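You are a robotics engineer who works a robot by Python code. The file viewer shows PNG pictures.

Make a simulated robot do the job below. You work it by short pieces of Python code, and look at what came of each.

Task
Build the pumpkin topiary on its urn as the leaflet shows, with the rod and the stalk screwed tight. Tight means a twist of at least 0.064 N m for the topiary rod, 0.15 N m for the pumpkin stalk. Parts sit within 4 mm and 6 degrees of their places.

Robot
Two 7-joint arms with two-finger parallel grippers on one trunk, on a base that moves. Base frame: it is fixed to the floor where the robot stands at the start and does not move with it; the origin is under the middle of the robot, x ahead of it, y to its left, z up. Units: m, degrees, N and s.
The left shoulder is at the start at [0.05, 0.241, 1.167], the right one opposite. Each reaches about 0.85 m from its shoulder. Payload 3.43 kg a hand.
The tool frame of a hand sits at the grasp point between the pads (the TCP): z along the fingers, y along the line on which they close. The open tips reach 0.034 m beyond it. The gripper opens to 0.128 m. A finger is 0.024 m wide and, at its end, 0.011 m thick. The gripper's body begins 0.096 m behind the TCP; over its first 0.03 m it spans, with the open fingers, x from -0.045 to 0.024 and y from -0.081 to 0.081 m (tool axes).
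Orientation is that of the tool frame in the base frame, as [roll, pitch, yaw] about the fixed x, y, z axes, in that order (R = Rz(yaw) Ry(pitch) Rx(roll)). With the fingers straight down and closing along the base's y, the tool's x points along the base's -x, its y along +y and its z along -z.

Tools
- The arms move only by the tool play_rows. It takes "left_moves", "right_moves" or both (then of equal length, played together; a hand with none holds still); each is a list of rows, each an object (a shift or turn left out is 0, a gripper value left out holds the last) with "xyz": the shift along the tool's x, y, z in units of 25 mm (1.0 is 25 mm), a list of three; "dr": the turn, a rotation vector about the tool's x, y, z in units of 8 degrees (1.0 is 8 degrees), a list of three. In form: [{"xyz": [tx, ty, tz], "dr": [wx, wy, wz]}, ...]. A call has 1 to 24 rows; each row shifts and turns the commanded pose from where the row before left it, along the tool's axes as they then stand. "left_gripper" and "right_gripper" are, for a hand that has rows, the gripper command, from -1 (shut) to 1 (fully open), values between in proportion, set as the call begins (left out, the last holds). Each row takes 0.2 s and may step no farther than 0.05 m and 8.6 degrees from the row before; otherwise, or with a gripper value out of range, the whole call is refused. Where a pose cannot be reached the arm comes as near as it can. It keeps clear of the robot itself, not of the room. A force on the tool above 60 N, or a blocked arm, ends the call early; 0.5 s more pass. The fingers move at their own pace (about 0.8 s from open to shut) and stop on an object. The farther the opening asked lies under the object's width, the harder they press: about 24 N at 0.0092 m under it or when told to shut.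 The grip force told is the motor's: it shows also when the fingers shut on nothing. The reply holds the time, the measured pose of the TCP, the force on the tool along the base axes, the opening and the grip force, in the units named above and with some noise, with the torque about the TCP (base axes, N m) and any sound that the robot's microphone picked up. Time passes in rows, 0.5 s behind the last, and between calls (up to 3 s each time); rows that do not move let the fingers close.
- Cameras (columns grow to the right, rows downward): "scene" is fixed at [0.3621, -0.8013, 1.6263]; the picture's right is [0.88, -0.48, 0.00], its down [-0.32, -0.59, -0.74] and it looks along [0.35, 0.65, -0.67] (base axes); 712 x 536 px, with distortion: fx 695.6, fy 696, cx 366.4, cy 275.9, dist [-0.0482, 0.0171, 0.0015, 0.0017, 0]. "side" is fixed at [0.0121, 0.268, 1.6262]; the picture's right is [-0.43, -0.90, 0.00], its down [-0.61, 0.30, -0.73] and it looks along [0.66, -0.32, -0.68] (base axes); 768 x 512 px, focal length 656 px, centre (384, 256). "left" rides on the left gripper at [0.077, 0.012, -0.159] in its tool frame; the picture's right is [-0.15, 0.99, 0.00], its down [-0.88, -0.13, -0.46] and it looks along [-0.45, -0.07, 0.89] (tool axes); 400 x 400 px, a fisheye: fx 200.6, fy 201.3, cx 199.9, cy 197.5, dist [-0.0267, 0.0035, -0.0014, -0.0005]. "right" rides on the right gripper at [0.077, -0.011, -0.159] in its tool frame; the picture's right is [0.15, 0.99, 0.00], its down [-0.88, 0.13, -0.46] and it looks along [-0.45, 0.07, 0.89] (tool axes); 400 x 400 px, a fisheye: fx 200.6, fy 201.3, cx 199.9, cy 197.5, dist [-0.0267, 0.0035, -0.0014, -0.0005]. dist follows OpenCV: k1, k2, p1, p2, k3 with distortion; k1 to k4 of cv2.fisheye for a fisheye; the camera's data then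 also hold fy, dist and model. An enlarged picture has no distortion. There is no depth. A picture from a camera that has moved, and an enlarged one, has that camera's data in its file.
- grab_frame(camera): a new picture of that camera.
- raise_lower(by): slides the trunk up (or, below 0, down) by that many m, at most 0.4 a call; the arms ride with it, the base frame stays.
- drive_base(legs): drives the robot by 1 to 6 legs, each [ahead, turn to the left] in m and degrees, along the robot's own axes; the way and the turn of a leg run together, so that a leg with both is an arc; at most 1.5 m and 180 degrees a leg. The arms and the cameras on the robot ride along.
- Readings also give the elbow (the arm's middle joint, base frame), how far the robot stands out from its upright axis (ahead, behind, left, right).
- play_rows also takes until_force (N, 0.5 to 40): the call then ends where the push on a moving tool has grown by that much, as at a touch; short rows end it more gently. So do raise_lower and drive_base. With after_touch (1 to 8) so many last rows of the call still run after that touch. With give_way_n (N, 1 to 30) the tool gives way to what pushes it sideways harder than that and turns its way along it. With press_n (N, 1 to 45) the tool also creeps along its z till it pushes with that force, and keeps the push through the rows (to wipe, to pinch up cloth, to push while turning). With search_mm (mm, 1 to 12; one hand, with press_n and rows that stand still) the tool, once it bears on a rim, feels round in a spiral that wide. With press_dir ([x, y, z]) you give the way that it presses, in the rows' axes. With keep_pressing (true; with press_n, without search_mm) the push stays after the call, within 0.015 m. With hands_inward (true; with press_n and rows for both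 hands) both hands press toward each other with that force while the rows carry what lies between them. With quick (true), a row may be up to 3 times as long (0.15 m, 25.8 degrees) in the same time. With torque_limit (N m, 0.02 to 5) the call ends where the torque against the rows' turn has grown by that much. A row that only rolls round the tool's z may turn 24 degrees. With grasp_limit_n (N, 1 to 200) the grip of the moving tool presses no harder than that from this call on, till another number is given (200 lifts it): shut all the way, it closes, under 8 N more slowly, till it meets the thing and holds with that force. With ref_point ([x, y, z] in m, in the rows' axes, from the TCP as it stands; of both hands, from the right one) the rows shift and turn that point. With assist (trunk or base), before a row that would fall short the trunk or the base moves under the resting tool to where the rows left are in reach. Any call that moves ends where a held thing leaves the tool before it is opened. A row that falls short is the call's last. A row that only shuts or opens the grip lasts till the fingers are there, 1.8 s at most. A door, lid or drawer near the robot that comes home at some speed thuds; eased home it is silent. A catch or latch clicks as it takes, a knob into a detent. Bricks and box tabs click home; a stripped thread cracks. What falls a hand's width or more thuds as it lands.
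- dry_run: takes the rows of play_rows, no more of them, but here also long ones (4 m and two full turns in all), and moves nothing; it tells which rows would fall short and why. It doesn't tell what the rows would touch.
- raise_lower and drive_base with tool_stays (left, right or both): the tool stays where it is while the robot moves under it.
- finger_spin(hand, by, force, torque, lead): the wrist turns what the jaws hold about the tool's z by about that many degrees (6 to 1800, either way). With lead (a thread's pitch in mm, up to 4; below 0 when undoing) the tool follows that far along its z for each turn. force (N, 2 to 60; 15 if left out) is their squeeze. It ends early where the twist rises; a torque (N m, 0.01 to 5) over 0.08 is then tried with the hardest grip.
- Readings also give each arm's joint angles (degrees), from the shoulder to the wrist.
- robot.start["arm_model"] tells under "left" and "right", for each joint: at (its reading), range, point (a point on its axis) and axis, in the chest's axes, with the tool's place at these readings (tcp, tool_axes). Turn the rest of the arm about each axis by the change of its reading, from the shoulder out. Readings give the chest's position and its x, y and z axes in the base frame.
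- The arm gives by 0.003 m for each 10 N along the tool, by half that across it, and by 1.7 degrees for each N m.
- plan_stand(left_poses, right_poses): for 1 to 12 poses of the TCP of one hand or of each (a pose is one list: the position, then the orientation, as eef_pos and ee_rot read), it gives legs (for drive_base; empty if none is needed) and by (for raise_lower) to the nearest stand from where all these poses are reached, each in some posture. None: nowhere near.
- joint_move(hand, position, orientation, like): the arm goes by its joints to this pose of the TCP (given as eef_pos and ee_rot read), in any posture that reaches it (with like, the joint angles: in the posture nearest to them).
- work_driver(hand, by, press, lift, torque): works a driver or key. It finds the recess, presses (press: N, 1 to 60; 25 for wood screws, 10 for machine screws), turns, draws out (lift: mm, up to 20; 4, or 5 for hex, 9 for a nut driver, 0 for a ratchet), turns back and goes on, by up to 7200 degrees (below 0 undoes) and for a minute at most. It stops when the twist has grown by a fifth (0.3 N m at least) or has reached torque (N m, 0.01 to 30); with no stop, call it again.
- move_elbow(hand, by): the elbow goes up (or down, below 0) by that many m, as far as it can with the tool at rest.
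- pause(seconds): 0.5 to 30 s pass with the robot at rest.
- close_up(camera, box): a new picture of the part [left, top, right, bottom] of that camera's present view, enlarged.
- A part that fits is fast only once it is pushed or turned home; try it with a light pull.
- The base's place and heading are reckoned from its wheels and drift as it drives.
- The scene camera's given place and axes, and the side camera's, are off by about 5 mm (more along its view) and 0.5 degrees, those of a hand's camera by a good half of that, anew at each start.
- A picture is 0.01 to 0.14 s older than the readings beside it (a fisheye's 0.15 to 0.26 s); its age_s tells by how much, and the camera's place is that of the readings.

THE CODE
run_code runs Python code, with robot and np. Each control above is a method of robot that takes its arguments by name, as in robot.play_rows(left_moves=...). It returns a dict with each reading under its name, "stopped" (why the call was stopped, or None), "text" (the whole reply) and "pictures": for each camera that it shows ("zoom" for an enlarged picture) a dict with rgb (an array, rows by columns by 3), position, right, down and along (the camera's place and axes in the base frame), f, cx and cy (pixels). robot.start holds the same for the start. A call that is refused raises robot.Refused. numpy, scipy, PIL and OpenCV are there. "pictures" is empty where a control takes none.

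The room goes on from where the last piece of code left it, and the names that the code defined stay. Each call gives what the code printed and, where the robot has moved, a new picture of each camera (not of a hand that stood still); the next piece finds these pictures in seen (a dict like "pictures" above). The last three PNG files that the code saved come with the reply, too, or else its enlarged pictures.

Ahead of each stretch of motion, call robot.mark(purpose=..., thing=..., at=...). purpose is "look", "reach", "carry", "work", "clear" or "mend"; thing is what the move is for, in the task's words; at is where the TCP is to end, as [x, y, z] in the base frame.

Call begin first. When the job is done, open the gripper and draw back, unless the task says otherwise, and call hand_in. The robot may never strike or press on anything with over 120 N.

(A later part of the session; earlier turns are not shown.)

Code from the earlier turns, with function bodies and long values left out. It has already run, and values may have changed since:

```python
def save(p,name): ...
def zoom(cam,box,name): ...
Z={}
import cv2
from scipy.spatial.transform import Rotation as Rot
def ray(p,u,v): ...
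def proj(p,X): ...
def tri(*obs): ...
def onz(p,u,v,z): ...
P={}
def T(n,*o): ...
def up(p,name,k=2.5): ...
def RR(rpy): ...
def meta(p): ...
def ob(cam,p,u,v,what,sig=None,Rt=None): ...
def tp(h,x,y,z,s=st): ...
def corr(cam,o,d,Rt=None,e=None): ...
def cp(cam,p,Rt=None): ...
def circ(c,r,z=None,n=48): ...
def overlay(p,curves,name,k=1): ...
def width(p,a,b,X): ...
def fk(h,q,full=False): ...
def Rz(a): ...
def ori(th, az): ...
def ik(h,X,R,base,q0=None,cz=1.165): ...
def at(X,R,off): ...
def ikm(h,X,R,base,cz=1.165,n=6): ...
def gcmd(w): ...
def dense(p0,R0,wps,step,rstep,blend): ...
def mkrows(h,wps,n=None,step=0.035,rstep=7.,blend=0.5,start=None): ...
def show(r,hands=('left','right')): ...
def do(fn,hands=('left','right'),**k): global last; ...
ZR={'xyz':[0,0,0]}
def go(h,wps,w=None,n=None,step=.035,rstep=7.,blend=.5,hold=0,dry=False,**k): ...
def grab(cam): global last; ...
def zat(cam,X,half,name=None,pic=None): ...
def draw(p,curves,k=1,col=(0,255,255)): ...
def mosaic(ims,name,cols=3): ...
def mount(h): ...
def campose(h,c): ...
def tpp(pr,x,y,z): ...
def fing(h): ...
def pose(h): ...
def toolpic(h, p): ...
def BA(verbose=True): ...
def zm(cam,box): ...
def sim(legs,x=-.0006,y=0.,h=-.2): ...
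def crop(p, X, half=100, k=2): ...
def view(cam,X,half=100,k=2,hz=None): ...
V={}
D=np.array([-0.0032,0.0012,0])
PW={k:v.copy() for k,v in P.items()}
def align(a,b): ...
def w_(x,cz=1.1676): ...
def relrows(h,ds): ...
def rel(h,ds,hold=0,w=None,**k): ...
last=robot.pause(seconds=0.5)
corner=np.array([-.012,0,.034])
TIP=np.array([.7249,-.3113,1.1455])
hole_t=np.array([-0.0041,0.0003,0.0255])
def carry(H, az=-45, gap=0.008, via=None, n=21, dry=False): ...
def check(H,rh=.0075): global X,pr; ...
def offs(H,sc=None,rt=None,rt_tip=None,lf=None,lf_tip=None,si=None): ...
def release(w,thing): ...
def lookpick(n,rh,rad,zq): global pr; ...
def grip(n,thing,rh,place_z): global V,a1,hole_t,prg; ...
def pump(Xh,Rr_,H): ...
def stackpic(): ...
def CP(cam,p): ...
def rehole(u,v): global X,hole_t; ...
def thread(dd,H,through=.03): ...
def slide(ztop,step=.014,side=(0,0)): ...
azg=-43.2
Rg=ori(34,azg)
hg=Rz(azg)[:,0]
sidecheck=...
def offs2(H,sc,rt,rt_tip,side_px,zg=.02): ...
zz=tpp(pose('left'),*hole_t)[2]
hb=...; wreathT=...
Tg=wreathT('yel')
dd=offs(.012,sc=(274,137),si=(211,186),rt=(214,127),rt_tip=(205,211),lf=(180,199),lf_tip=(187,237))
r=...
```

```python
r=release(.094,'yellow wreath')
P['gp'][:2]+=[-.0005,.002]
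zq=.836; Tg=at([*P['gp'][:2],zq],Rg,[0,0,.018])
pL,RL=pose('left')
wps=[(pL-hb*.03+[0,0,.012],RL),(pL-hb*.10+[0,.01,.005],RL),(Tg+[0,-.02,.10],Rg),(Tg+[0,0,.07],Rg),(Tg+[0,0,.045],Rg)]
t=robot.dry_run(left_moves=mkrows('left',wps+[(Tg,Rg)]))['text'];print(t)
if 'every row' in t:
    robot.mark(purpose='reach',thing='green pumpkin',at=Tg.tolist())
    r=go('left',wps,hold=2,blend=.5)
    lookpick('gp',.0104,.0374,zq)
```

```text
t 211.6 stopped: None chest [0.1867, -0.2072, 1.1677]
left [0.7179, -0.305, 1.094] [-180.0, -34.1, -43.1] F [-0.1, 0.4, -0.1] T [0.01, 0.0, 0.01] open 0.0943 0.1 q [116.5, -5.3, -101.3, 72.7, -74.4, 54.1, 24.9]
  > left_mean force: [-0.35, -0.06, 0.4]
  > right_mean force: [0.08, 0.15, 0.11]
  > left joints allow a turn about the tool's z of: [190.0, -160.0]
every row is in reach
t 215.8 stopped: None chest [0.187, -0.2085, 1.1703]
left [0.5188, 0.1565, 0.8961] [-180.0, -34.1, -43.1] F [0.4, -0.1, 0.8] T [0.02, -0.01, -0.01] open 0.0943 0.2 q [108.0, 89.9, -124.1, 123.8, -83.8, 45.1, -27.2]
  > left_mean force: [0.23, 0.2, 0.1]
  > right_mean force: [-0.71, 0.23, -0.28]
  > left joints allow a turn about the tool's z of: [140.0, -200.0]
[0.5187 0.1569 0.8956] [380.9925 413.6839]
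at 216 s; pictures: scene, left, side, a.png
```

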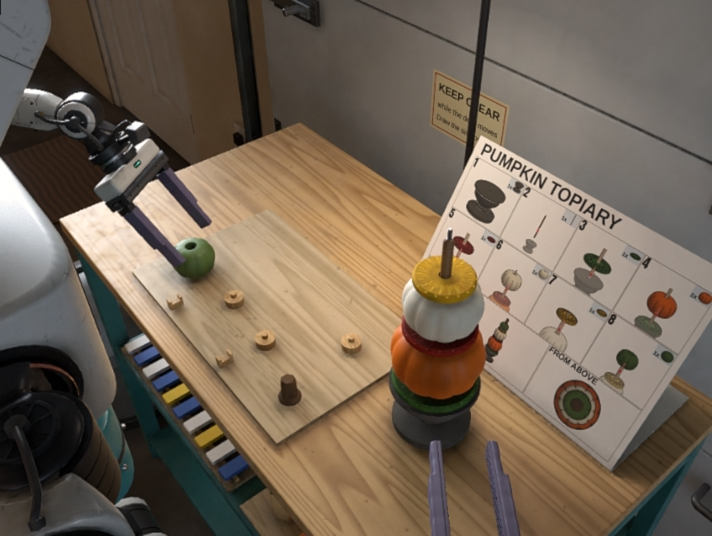

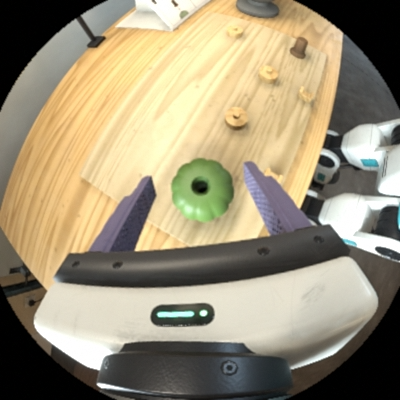

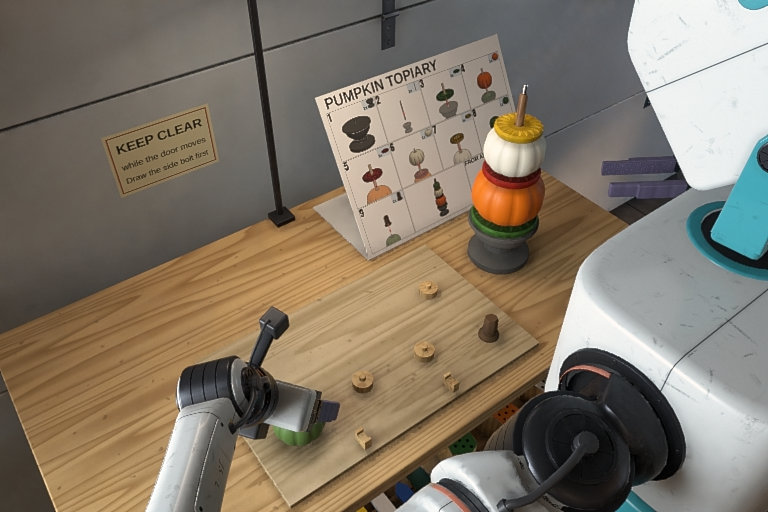

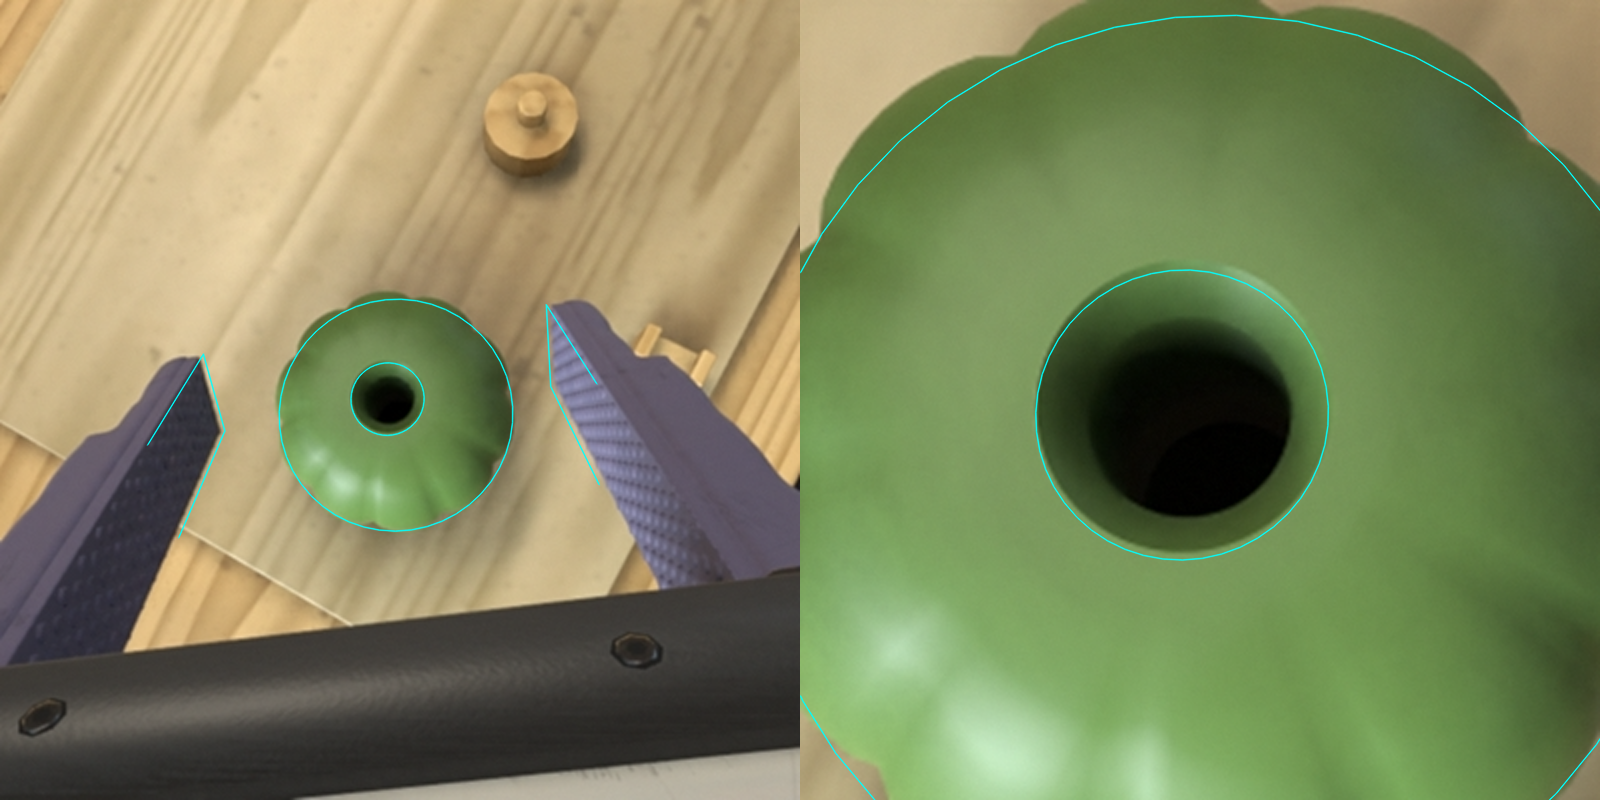

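```python
P['gp']=onz(V['h'],380/2,406/2,P['gp'][2]); print(P['gp'])
Tg=at([*P['gp'][:2],zq],Rg,[0,0,.018])
r=go('left',[(Tg,Rg)],step=.01,until_force=3.5)
if r['stopped'] is None:
    grip('gp','green pumpkin',.0104,0); hole_t[1]=.0003
    if .066<last['left_opening']<.078:
        robot.mark(purpose='carry',thing='green pumpkin',at=[.718,-.305,1.118])
        pL,RL=pose('left')
        r=carry(.054,az=azg,via=[(pL+[0,0,.06],RL)],n=22)
        check(.054,.0104); sidecheck()
```

```text
[0.5268 0.1478 0.8631]
t 218.1 stopped: None chest [0.187, -0.2085, 1.1703]
left [0.5209, 0.1539, 0.8509] [180.0, -33.8, -43.5] F [0.5, 0.6, -0.7] T [-0.03, -0.01, 0.0] open 0.0943 0.1 q [101.8, 85.6, -127.3, 120.7, -86.6, 36.2, -27.9]
  > left joints allow a turn about the tool's z of: [140.0, -200.0]
t 219.2 stopped: None chest [0.187, -0.2085, 1.1703]
left [0.5208, 0.1538, 0.8508] [180.0, -33.8, -43.5] F [-0.2, 0.1, 0.3] T [0.02, 0.01, 0.01] open 0.0703 23.4 q [101.7, 85.6, -127.3, 120.8, -86.6, 36.2, -27.9]
  > left_mean force: [0.22, -0.14, -0.02]
  > right_mean force: [-0.04, 0.1, -0.18]
  > left joints allow a turn about the tool's z of: [140.0, -200.0]
[ 0.0135  0.0003 -0.0049] [192.1494 199.6671]
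every row is in reach
t 224.1 stopped: None chest [0.187, -0.2089, 1.1676]
left [0.7185, -0.3067, 1.196] [180.0, -34.0, -43.5] F [0.4, 0.0, -0.2] T [0.01, -0.01, 0.01] open 0.0703 23.7 q [121.6, -8.1, -91.3, 59.4, -69.1, 67.7, 16.3]
  > left_mean force: [0.26, -0.04, -0.65]
  > right_mean force: [-0.14, 0.4, -0.15]
  > left joints allow a turn about the tool's z of: [190.0, -170.0]
hole [ 0.7248 -0.3122  1.2074] tip [ 0.7249 -0.3113  1.1455]
a [278.7318 156.6938] [225.6599 617.6623]
b [205.4662 200.2399] [137.6296 575.781 ]
c [170.7034 200.3511] [232.917  330.3848]
d [214.6037 168.9089] [204.7936 230.4148]
at 224 s; pictures: scene, left, side, a.png, b.png
```

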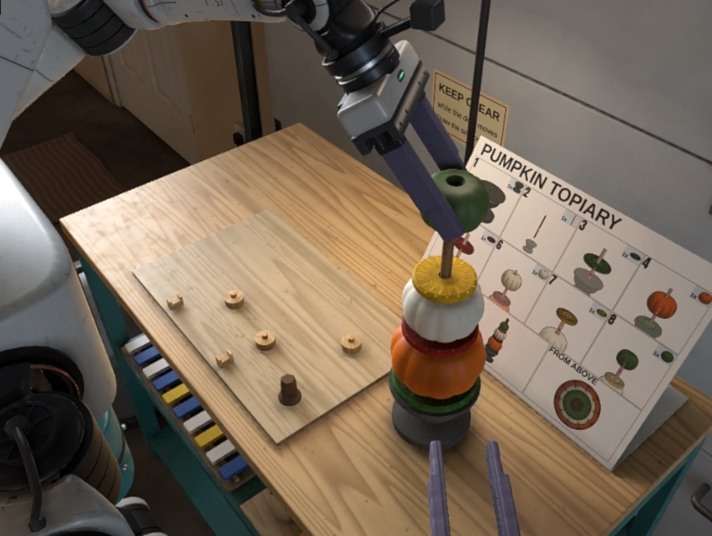

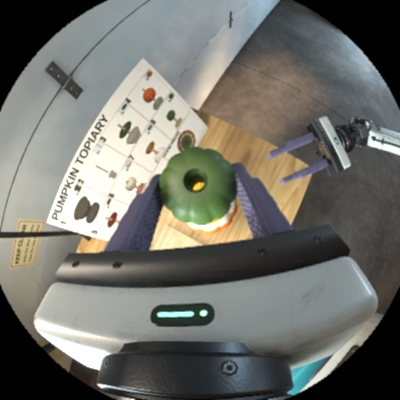

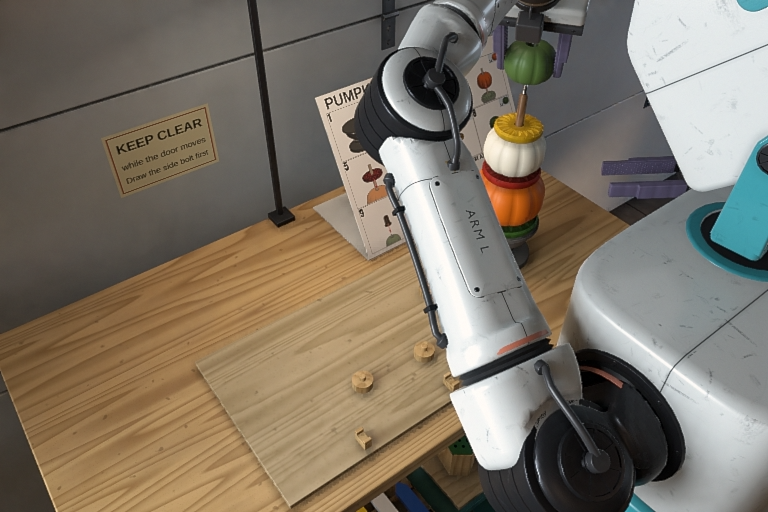

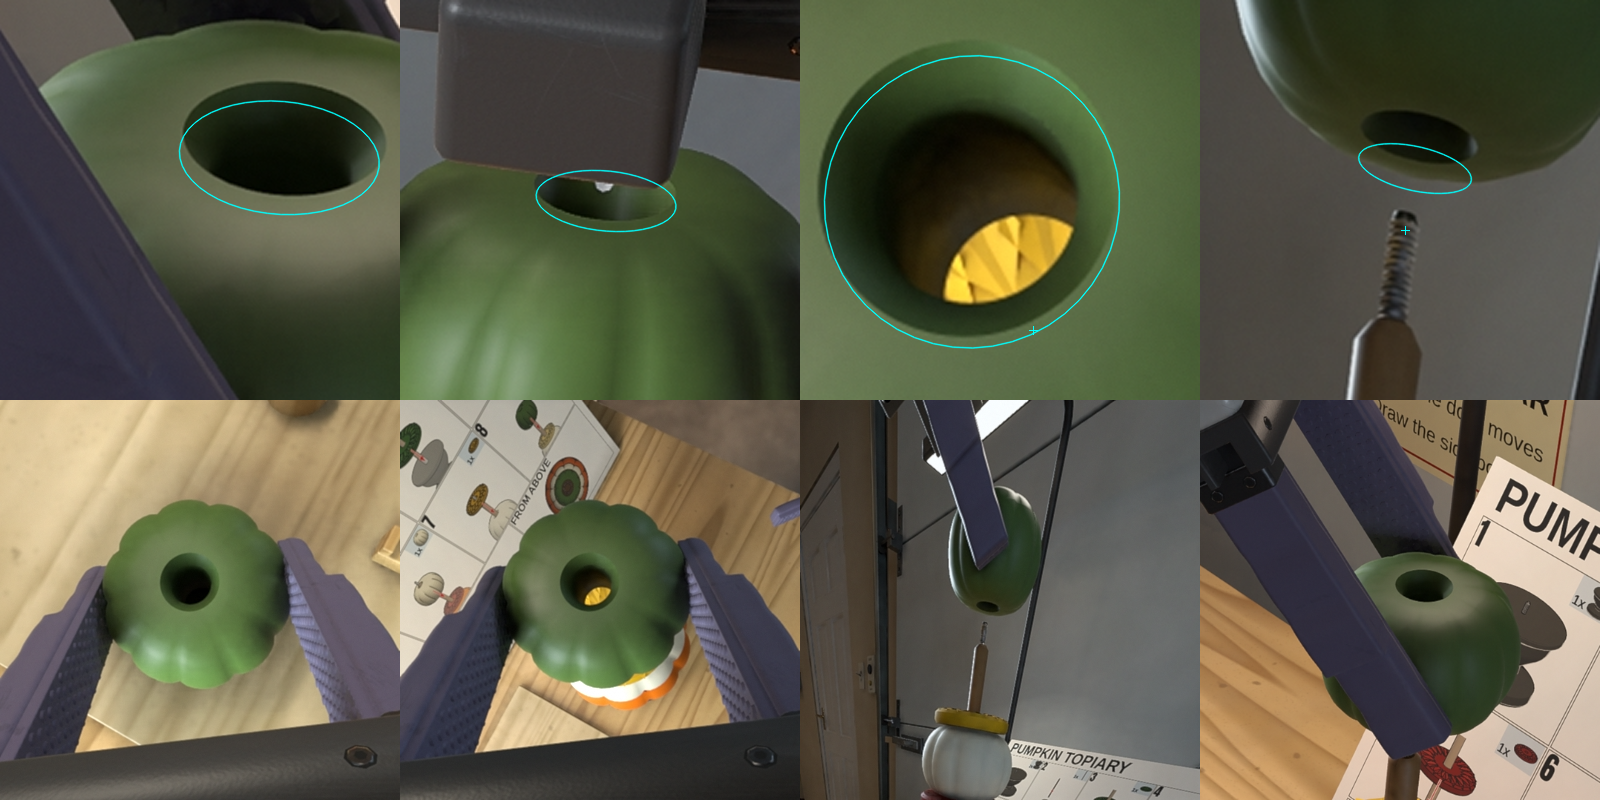

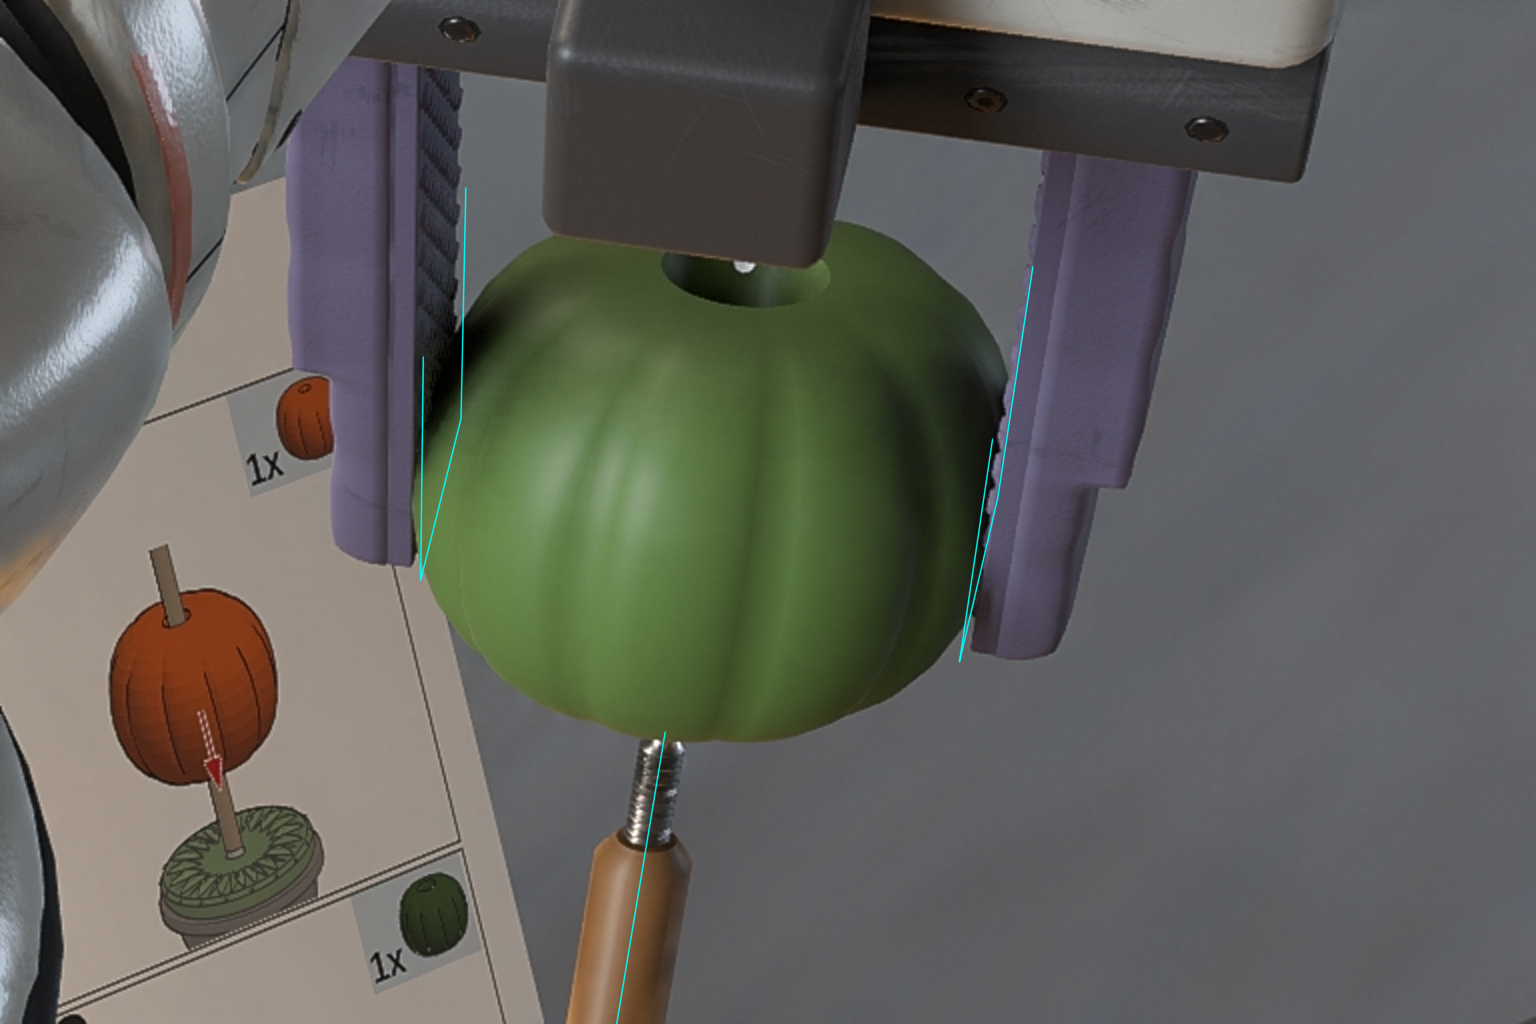

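```python
dd=offs(.054,sc=(284,138),si=(205,191),rt=(219,137),rt_tip=(205,216))
r=rel('left',[[-dd[0]*.6,-dd[1]*.6,-.004]]+[[0,0,-.005]]*13+[[0,0,-.002]]*10,until_force=3)
pr=pose('left'); X=tpp(pr,*hole_t); print(X)
stackpic()
mosaic([zat('left',X,25)['rgb'],view('scene',X,160,1.25)['rgb'],zat('right',X,25)['rgb']],'b.png')
```

```text
hole - tip [ 0.0002 -0.0008  0.0639] reckoned [-0.0001 -0.0009  0.0619] [-0.3 -0.  -0.3  0.3 -0.2  0.9 -0.1  0.3 -0.8  0.1  0.   0.8]
t 228.9 stopped: stopped in row 21 (left hand): the force on the tool changed by as much as was asked; the commanded pose now lies on the row's line, as far along as the tool got chest [0.187, -0.2088, 1.1677]
left [0.7188, -0.3046, 1.1188] [180.0, -34.0, -43.5] F [-0.2, 0.0, 0.9] T [0.03, 0.0, 0.02] open 0.0703 23.9 q [117.1, -5.4, -98.0, 70.3, -73.5, 57.8, 22.6]
  > left joints allow a turn about the tool's z of: [190.0, -160.0]
  > stopped in row 21 (left hand): the force on the tool changed by as much as was asked; the commanded pose now lies on the row's line, as far along as the tool got
[ 0.7249 -0.311   1.1305]
at 229 s; pictures: scene, left, side, a.png, b.png
```

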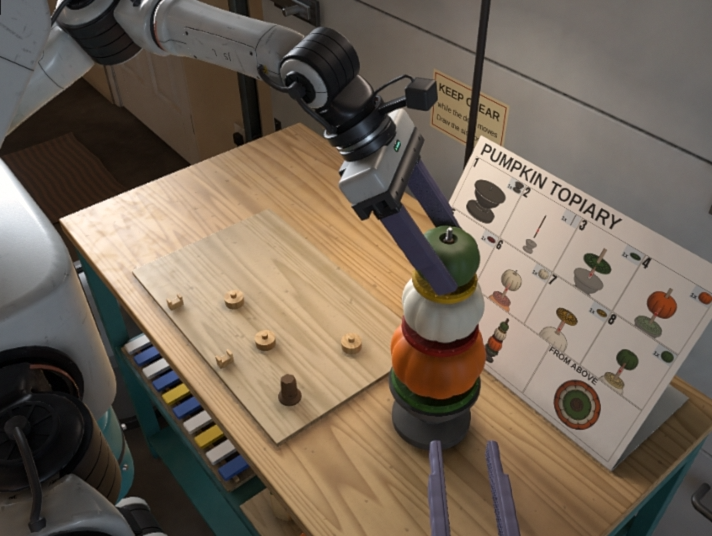

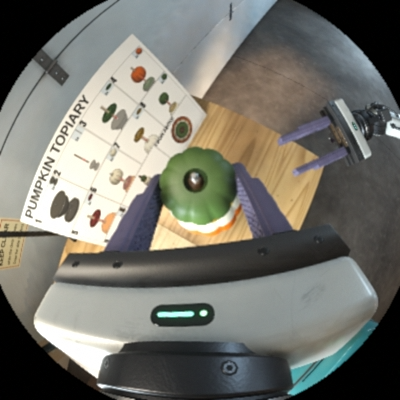

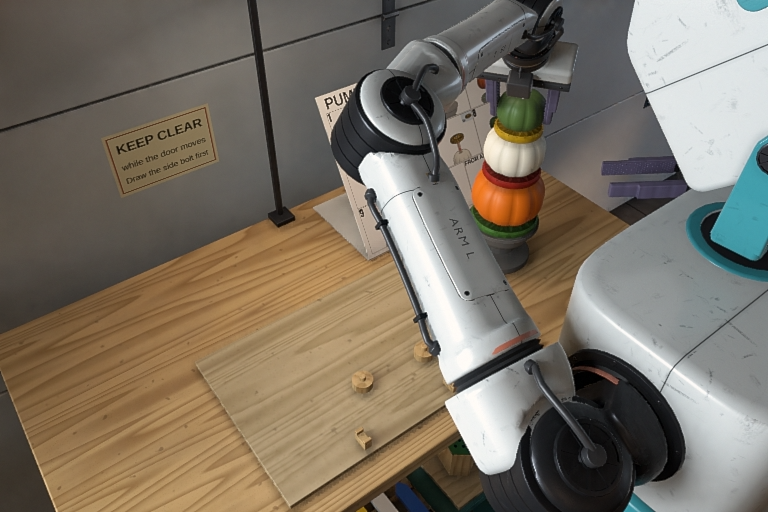

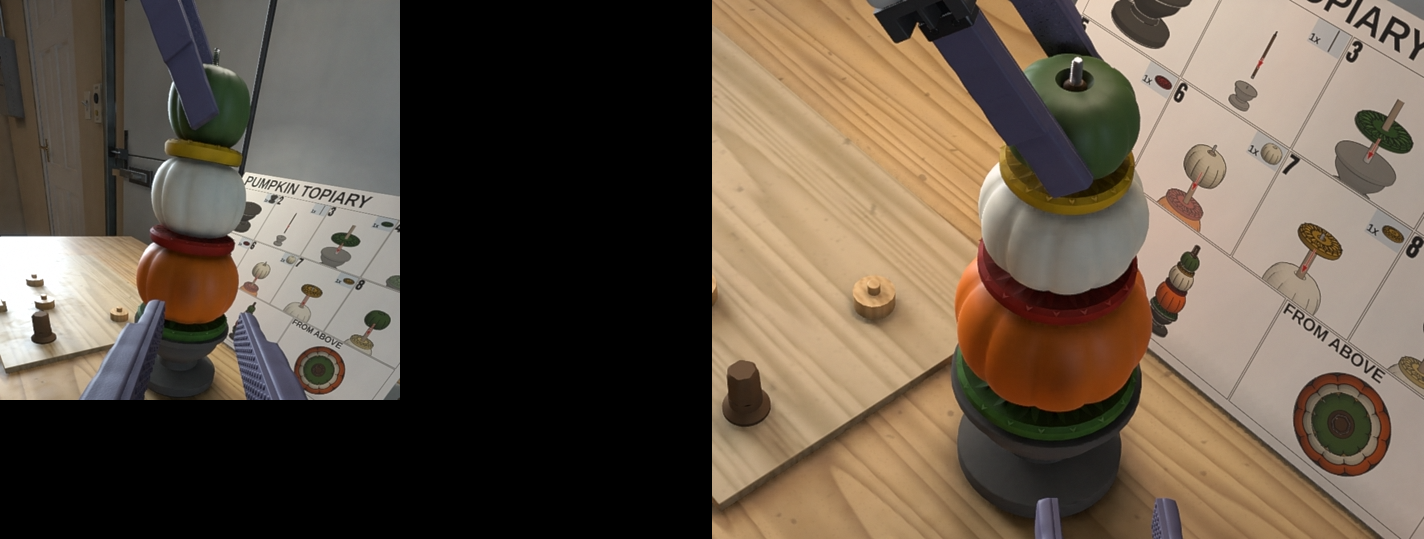

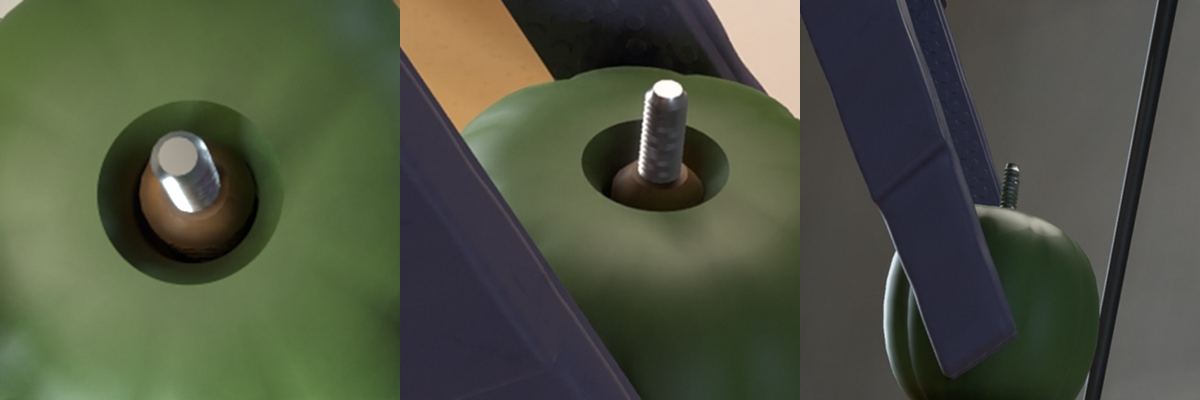

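```python
UC=np.array([.7249,-.3113,0])
q=CP('right',zat('right',UC+[0,0,.84],40))
prof=[(.056,.801),(.056,.812),(.05,.815),(.026,.822),(.024,.838),(.045,.853),(.058,.878),(.062,.882)]
side_=Rz(65+90)[:,0]
cur=[np.array([UC+s*side_*a+[0,0,b] for a,b in prof]) for s in(-1,1)]+[circ(UC,.056,.801),circ(UC,.055,.813)]
mosaic([draw(q,cur,2),draw(q,[],2)],'a.png')
# stalk top, rectified from the fixed cameras
ims=[]
for cam,pic in(('scene',zat('scene',P['stalk'],44)),('side',zat('side',P['stalk'],43)),('side',Z['s1'])):
    q=cp(cam,pic); g_=np.linspace(-.016,.016,400); XX,YY=np.meshgrid(g_,-g_)
    c=PW['stalk']+D
    uv=proj(q,np.stack([XX+c[0],YY+c[1],0*XX+c[2]],-1).reshape(-1,3)).reshape(400,400,2).astype(np.float32)
    im=cv2.remap(np.ascontiguousarray(q['rgb']),uv[...,0],uv[...,1],cv2.INTER_CUBIC); ims.append(np.clip(im*1.8,0,255).astype(np.uint8))
q=CP('right',zat('right',P['stalk']-[0,0,.02],20)); ims.append(draw(q,[circ(P['stalk'],.009),circ(P['stalk'],.0115,.82),circ(P['stalk'],.017,.808)]))
mosaic(ims,'b.png',4)
```

```text
at 229 s; pictures: a.png, b.png
```

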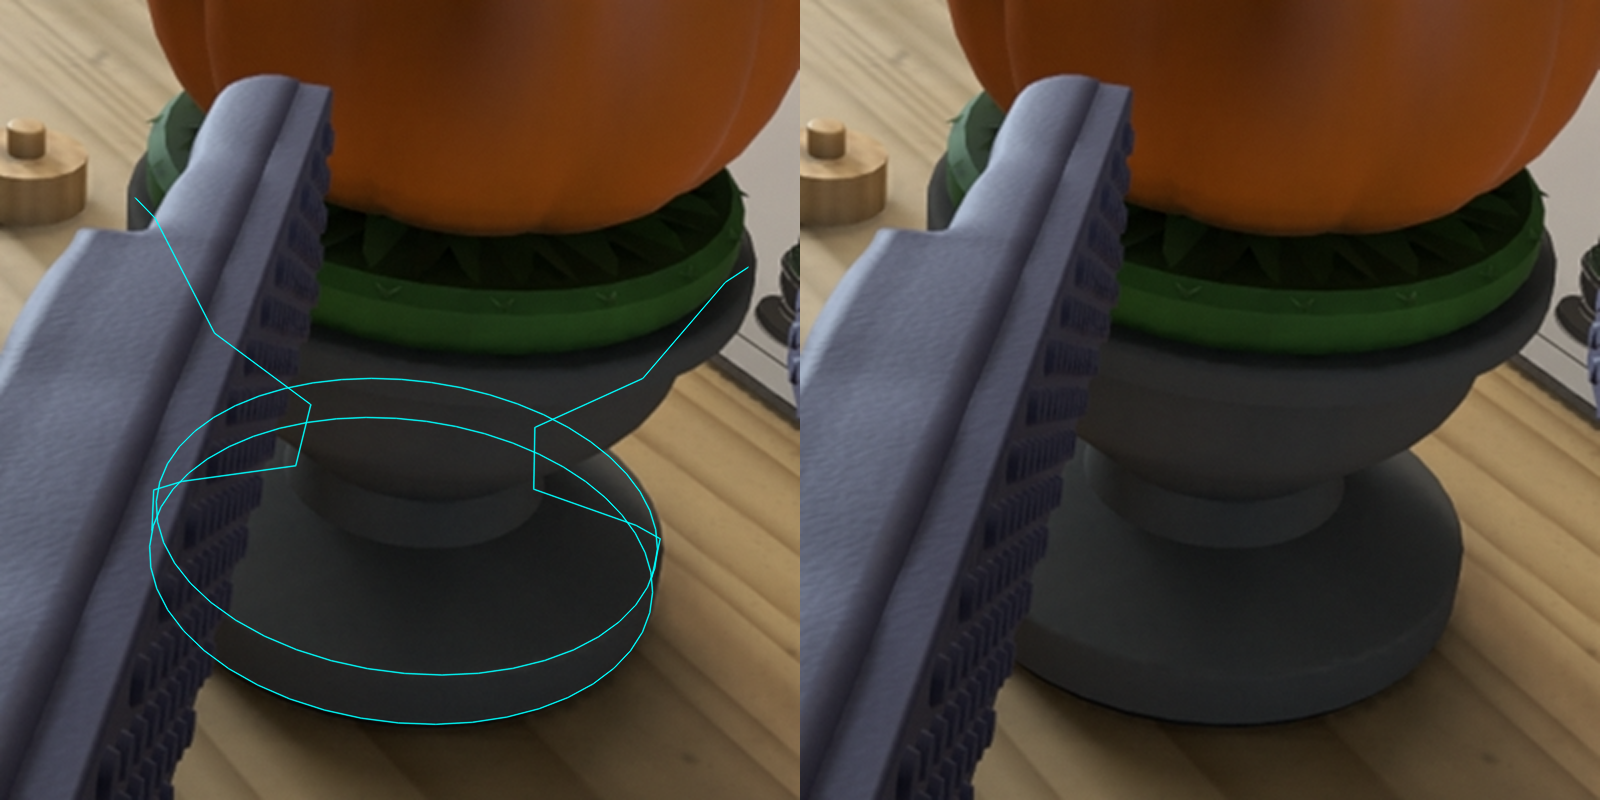

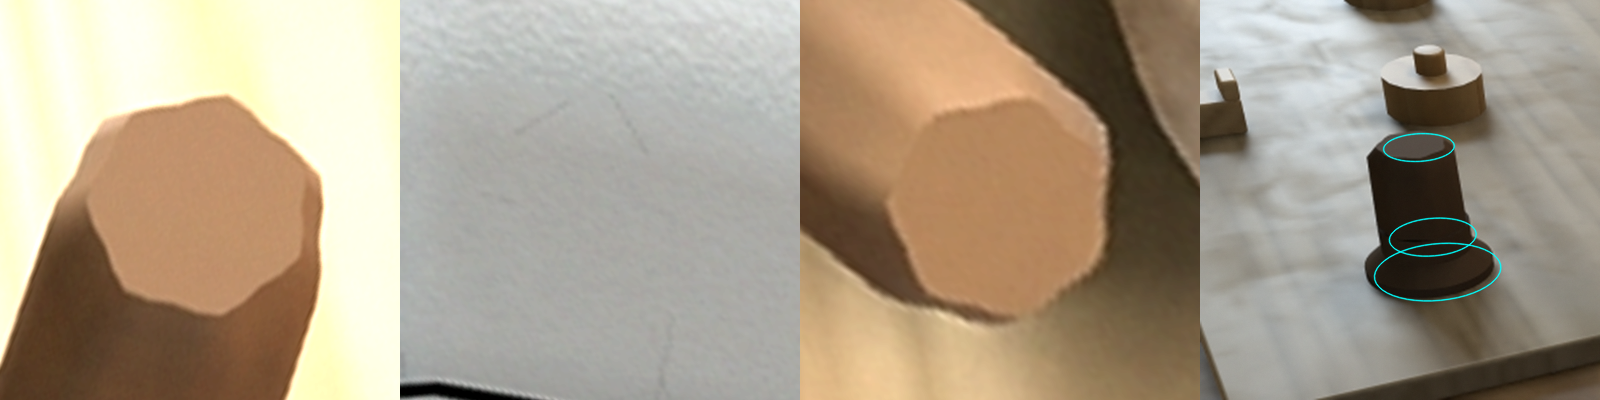

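```python
def handpts(w):
    g=[[x,y,z] for x in(-.045,-.01,.024) for y in np.linspace(-.095,.095,9) for z in(-.09,-.14)]
    g+=[[x,s*(w/2+y),z] for x in(-.012,.012) for s in(-1,1) for y in(0,.017) for z in np.linspace(-.09,.034,6)]
    g+=[[x,y,z] for x in(.06,.11) for y in(-.03,.03) for z in(-.15,-.2)]+[[.05*np.cos(a),.05*np.sin(a),z] for a in np.linspace(0,6,8) for z in(-.17,-.22,-.28)]
    return np.array(g)
def track(h,rows):
    p,R=pose(h); out=[]
    for r_ in rows:
        p=p+R@np.array(r_.get('xyz',[0,0,0]))*.025; R=R@Rot.from_rotvec(np.radians(np.array(r_.get('dr',[0,0,0]))*8.)).as_matrix(); out.append((p,R))
    return out
def stackgap(Xs):
    rad=np.interp(Xs[:,2],[.80,.814,.822,.838,.853,.88,.97,1.0,1.05,1.076,1.12,1.132,1.133,1.147],[.057,.057,.027,.027,.046,.063,.062,.05,.05,.038,.038,.025,.004,.004])
    return np.min(np.hypot(np.hypot(Xs[:,0]-TIP[0],Xs[:,1]-TIP[1])-rad,np.maximum(0,Xs[:,2]-1.147)))
r=release(.09,'green pumpkin')
Rk=ori(0,77); Tk=np.array([*P['stalk'][:2],.858])
pL,RL=pose('left');pR,RRr=pose('right')
wl=[(pL-hb*.075+[0,0,.015],RL),(np.array([.68,-.02,1.06]),ori(65,-72))]
wr=[(np.array([.54,-.44,.98]),ori(55,67)),(np.array([.525,-.29,.96]),ori(20,74)),(Tk+[0,0,.075],Rk),(Tk+[0,0,.04],Rk)]
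rl=mkrows('left',wl,n=19); rr=mkrows('right',wr,n=19)
from scipy.spatial.distance import cdist
A_=[p+handpts(.09)@R.T for p,R in track('left',rl)];B_=[p+handpts(.05)@R.T for p,R in track('right',rr)]
print(np.round([stackgap(a) for a in A_],3));print(np.round([stackgap(a) for a in B_],3));print(np.round([cdist(a,b).min() for a,b in zip(A_,B_)],3))
print(robot.dry_run(left_moves=rl+[ZR],right_moves=rr+[{'xyz':[0,0,1.6]}])['text'])
```

```text
t 229.6 stopped: None chest [0.187, -0.2088, 1.1677]
left [0.7188, -0.3046, 1.1188] [-179.9, -34.0, -43.6] F [0.2, -0.5, -0.2] T [-0.01, 0.01, 0.0] open 0.0896 0.1 q [117.1, -5.4, -98.0, 70.3, -73.5, 57.8, 22.6]
  > left_mean force: [-0.08, 0.41, -0.21]
  > right_mean force: [-0.2, 0.26, 0.19]
  > left joints allow a turn about the tool's z of: [190.0, -160.0]
[0.007 0.007 0.013 0.022 0.03  0.037 0.045 0.055 0.067 0.08  0.095 0.109 0.125 0.141 0.155 0.17  0.185 0.2   0.208]
[0.104 0.102 0.101 0.101 0.104 0.107 0.103 0.094 0.088 0.085 0.085 0.073 0.06  0.052 0.05  0.048 0.048 0.05  0.046]
[0.15  0.157 0.165 0.173 0.182 0.188 0.19  0.189 0.188 0.169 0.151 0.133 0.114 0.092 0.069 0.046 0.027 0.02  0.024]
right hand would fall short: row 9, 10, 11, 12, 13 (row 9: joint 4 at its end (1 is at the shoulder); short by 0.019 m and 4.0 degrees; another posture of the arm reaches the last pose; with assist the robot looks for a place from which the rows are in reach)
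at 230 s; pictures: scene, left, side
```

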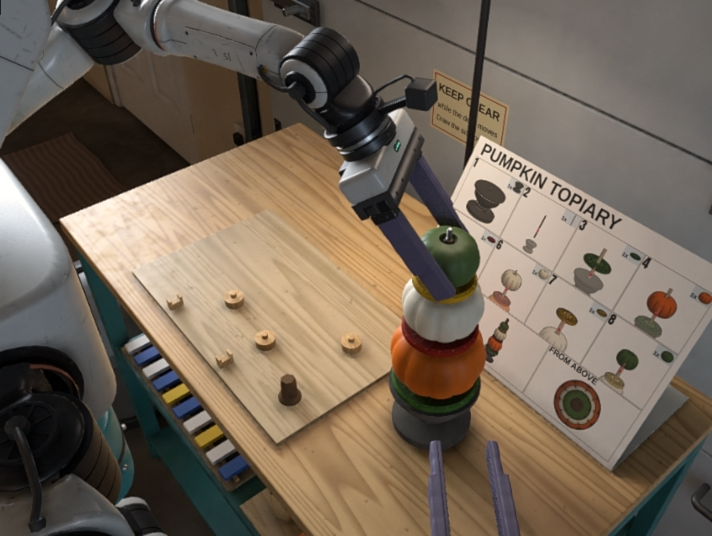

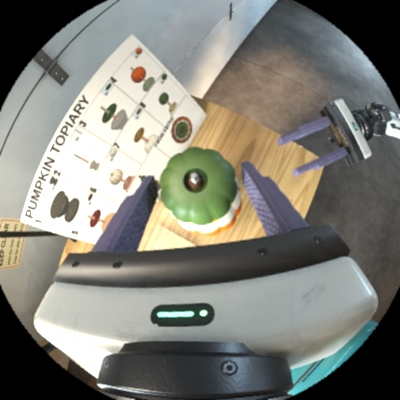

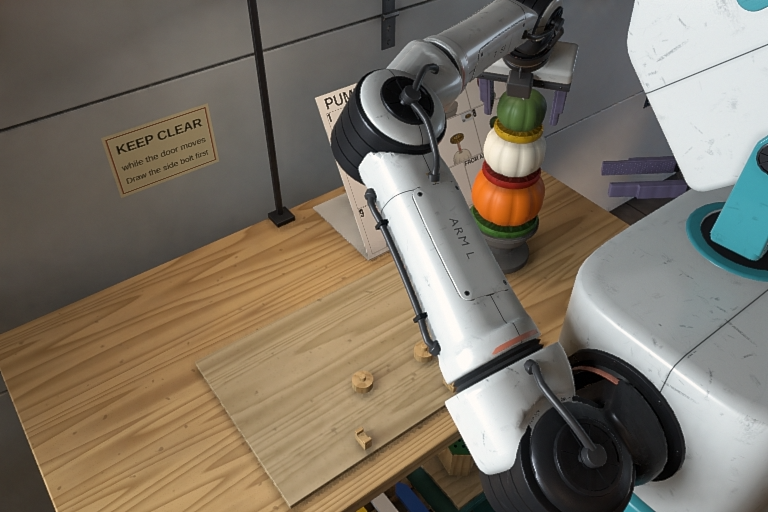

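```python
Rk=ori(0,128.4)
wl=[(pL-hb*.075+[0,0,.015],RL),(np.array([.69,-.01,1.06]),ori(65,-72))]
wr=[(np.array([.585,-.44,.95]),ori(55,75)),(np.array([.555,-.30,.925]),ori(22,105)),(Tk+[0,0,.065],Rk),(Tk+[0,0,.04],Rk)]
rl=mkrows('left',wl,n=20); rr=mkrows('right',wr,n=20)
A_=[p+handpts(.09)@R.T for p,R in track('left',rl)];B_=[p+handpts(.05)@R.T for p,R in track('right',rr)]
print(np.round([stackgap(a) for a in A_],3));print(np.round([stackgap(a) for a in B_],3));print(np.round([cdist(a,b).min() for a,b in zip(A_,B_)],3));print(np.round([a[:,2].min() for a in B_],3))
t=robot.dry_run(left_moves=rl+[ZR],right_moves=rr+[{'xyz':[0,0,1.6]}])['text'];print(t)
if 'every row' in t and min(stackgap(a) for a in B_)>.035 and min(cdist(a,b).min() for a,b in zip(A_,B_))>.04:
    robot.mark(purpose='reach',thing='pumpkin stalk',at=Tk.tolist())
    r=do('play_rows',left_moves=rl+[ZR]*2,right_moves=rr+[ZR]*2)
    V['h']=CP('right',zat('right',P['stalk'],22)); z=CP('right',zat('right',P['stalk'],60))
    cur=fing('right')+[circ(P['stalk'],.009),circ(P['stalk'],.017,.809)]
    mosaic([draw(z,cur,2),draw(V['h'],cur,2)],'a.png'); print(pose('right')[0],proj(V['h'],P['stalk'])*2)
```

```text
[0.007 0.007 0.012 0.021 0.029 0.035 0.043 0.052 0.063 0.075 0.089 0.103 0.117 0.133 0.148 0.162 0.177 0.191 0.206 0.214]
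[0.101 0.093 0.087 0.081 0.078 0.074 0.065 0.057 0.053 0.054 0.034 0.022 0.018 0.007 0.002 0.021 0.053 0.084 0.101 0.099]
[0.151 0.16  0.17  0.18  0.19  0.198 0.193 0.177 0.161 0.146 0.131 0.118 0.108 0.102 0.099 0.08  0.062 0.047 0.047 0.055]
[0.935 0.94  0.938 0.931 0.926 0.92  0.915 0.91  0.905 0.9   0.896 0.893 0.89  0.888 0.888 0.888 0.888 0.887 0.877 0.864]
every row is in reach
at 230 s; pictures: scene, side
```

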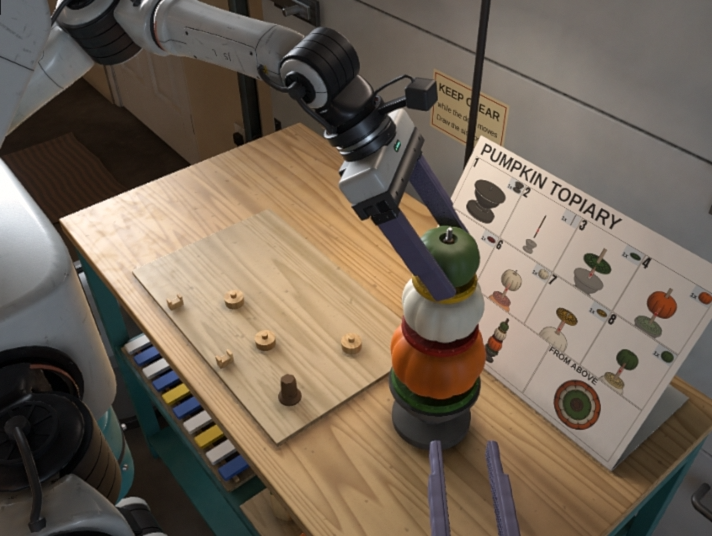

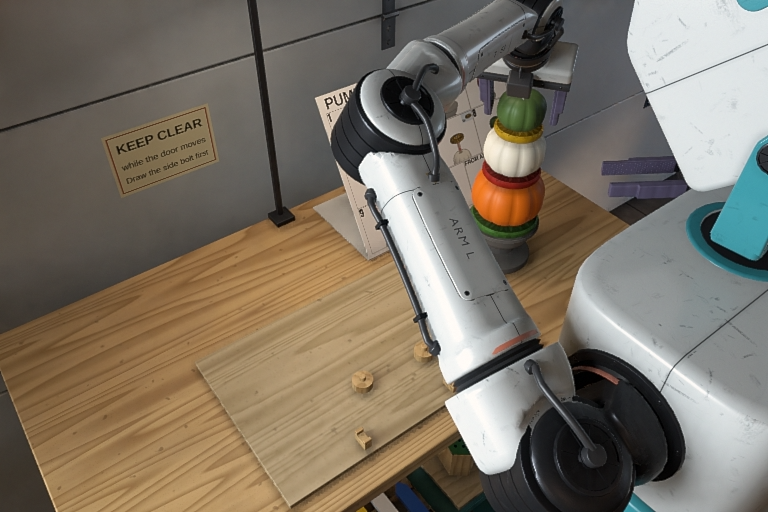

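```python
sh=w_(np.array([.05,-.2411,0]))
st_R=pose('right'); st_L=pose('left')
def track(h,rows,start=None):
    p,R=start or pose(h); out=[]
    for r_ in rows:
        p=p+R@np.array(r_.get('xyz',[0,0,0]))*.025; R=R@Rot.from_rotvec(np.radians(np.array(r_.get('dr',[0,0,0]))*8.)).as_matrix(); out.append((p,R))
    return out
import itertools
res_=[]; HP=handpts(.05)
for azk in(102.7,128.4):
  for x1,x2,a1_,a2_,t2 in itertools.product((.55,.57,.59),(.51,.525,.54),(62,75),(70,85,100),(10,22)):
    Rk=ori(0,azk)
    wr=[(np.array([x1,-.43,.935]),ori(50,a1_)),(np.array([x2,-.29,.905]),ori(t2,a2_)),(Tk+[0,0,.05],Rk)]
    tr=track('right',mkrows('right',wr,n=20,start=st_R),st_R)
    g_=min(stackgap(p+HP@R.T) for p,R in tr); dw=min(np.linalg.norm(p-R[:,2]*.236-sh) for p,R in tr)
    res_.append((min(g_-.03,dw-.23),g_,dw,azk,x1,x2,a1_,a2_,t2))
res_.sort(reverse=True)
for x in res_[:8]: print(np.round(x,3))
```

```text
[  0.013   0.043   0.244 128.4     0.57    0.51   75.    100.     10.   ]
[  0.013   0.043   0.249 128.4     0.59    0.51   75.    100.     10.   ]
[  0.012   0.042   0.244 102.7     0.57    0.51   75.    100.     10.   ]
[  0.012   0.042   0.249 102.7     0.59    0.51   75.    100.     10.   ]
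[  0.01    0.042   0.24  102.7     0.59    0.51   62.    100.     10.   ]
[  0.01    0.044   0.24  128.4     0.59    0.51   62.    100.     10.   ]
[  0.008   0.042   0.238 102.7     0.55    0.51   75.    100.     10.   ]
[  0.008   0.043   0.238 102.7     0.59    0.51   75.     85.     10.   ]
at 230 s; pictures: none, as the robot has not moved
```

```python
Rk=ori(0,128.4)
wr=[(np.array([.58,-.43,.935]),ori(50,75)),(np.array([.507,-.29,.905]),ori(10,100)),(Tk+[0,0,.045],Rk)]
rl=mkrows('left',wl,n=20); rr=mkrows('right',wr,n=20)
A_=[p+handpts(.09)@R.T for p,R in track('left',rl)];B_=[p+handpts(.05)@R.T for p,R in track('right',rr)]
print(np.round([stackgap(a) for a in B_],3));print(np.round([cdist(a,b).min() for a,b in zip(A_,B_)],3));print(np.round([a[:,2].min() for a in B_],3))
t=robot.dry_run(left_moves=rl+[ZR],right_moves=rr+[{'xyz':[0,0,1.8]}])['text'];print(t)
if 'every row' in t and min(stackgap(a) for a in B_)>.035 and min(cdist(a,b).min() for a,b in zip(A_,B_))>.04 and min(a[:,2].min() for a in B_)>.86:
    robot.mark(purpose='reach',thing='pumpkin stalk',at=Tk.tolist())
    r=do('play_rows',left_moves=rl+[ZR]*2,right_moves=rr+[ZR]*2)
    V['h']=CP('right',zat('right',P['stalk'],22)); z=CP('right',zat('right',P['stalk'],60))
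    cur=fing('right')+[circ(P['stalk'],.009),circ(P['stalk'],.017,.809)]
    mosaic([draw(z,cur,2),draw(V['h'],cur,2)],'a.png'); print(pose('right')[0],proj(V['h'],P['stalk'])*2)
    V['k']=CP('side',zat('side',P['stalk']+[0,0,.01],43)); V['l']=CP('scene',zat('scene',P['stalk']+[0,0,.01],45))
    mosaic([draw(V['k'],cur),draw(V['l'],cur)],'b.png')
```

```text
[0.1   0.092 0.086 0.08  0.076 0.073 0.071 0.068 0.069 0.072 0.064 0.057 0.061 0.06  0.051 0.045 0.051 0.068 0.091 0.101]
[0.152 0.162 0.173 0.184 0.196 0.205 0.193 0.178 0.162 0.149 0.138 0.13  0.127 0.127 0.123 0.106 0.089 0.074 0.06  0.053]
[0.934 0.937 0.932 0.924 0.916 0.909 0.902 0.896 0.891 0.886 0.881 0.877 0.874 0.871 0.869 0.869 0.869 0.869 0.869 0.869]
every row is in reach
t 234.1 stopped: None chest [0.1862, -0.2088, 1.169]
left [0.6881, -0.0107, 1.0593] [179.1, -64.9, -71.2] F [0.3, 0.5, -0.3] T [0.0, -0.02, -0.04] open 0.0896 0.1 q [78.4, 51.7, -75.2, 89.8, -43.5, 54.8, -61.9]
right [0.5596, -0.1868, 0.9023] [-180.0, 0.0, 128.3] F [0.4, 0.1, -0.4] T [0.03, -0.03, 0.02] open 0.05 0.0 q [79.4, 24.2, -84.5, 112.4, -98.5, 94.7, -29.6]
  > left_mean force: [0.09, 0.23, -0.13]
  > right_mean force: [-0.03, 0.85, -0.38]
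  > left joints allow a turn about the tool's z of: [120.0, -280.0]
  > right joints allow a turn about the tool's z of: [200.0, -140.0]
[ 0.559  -0.187   0.9027] [420.4437 392.8435]
at 234 s; pictures: scene, right, left, side, a.png, b.png
```

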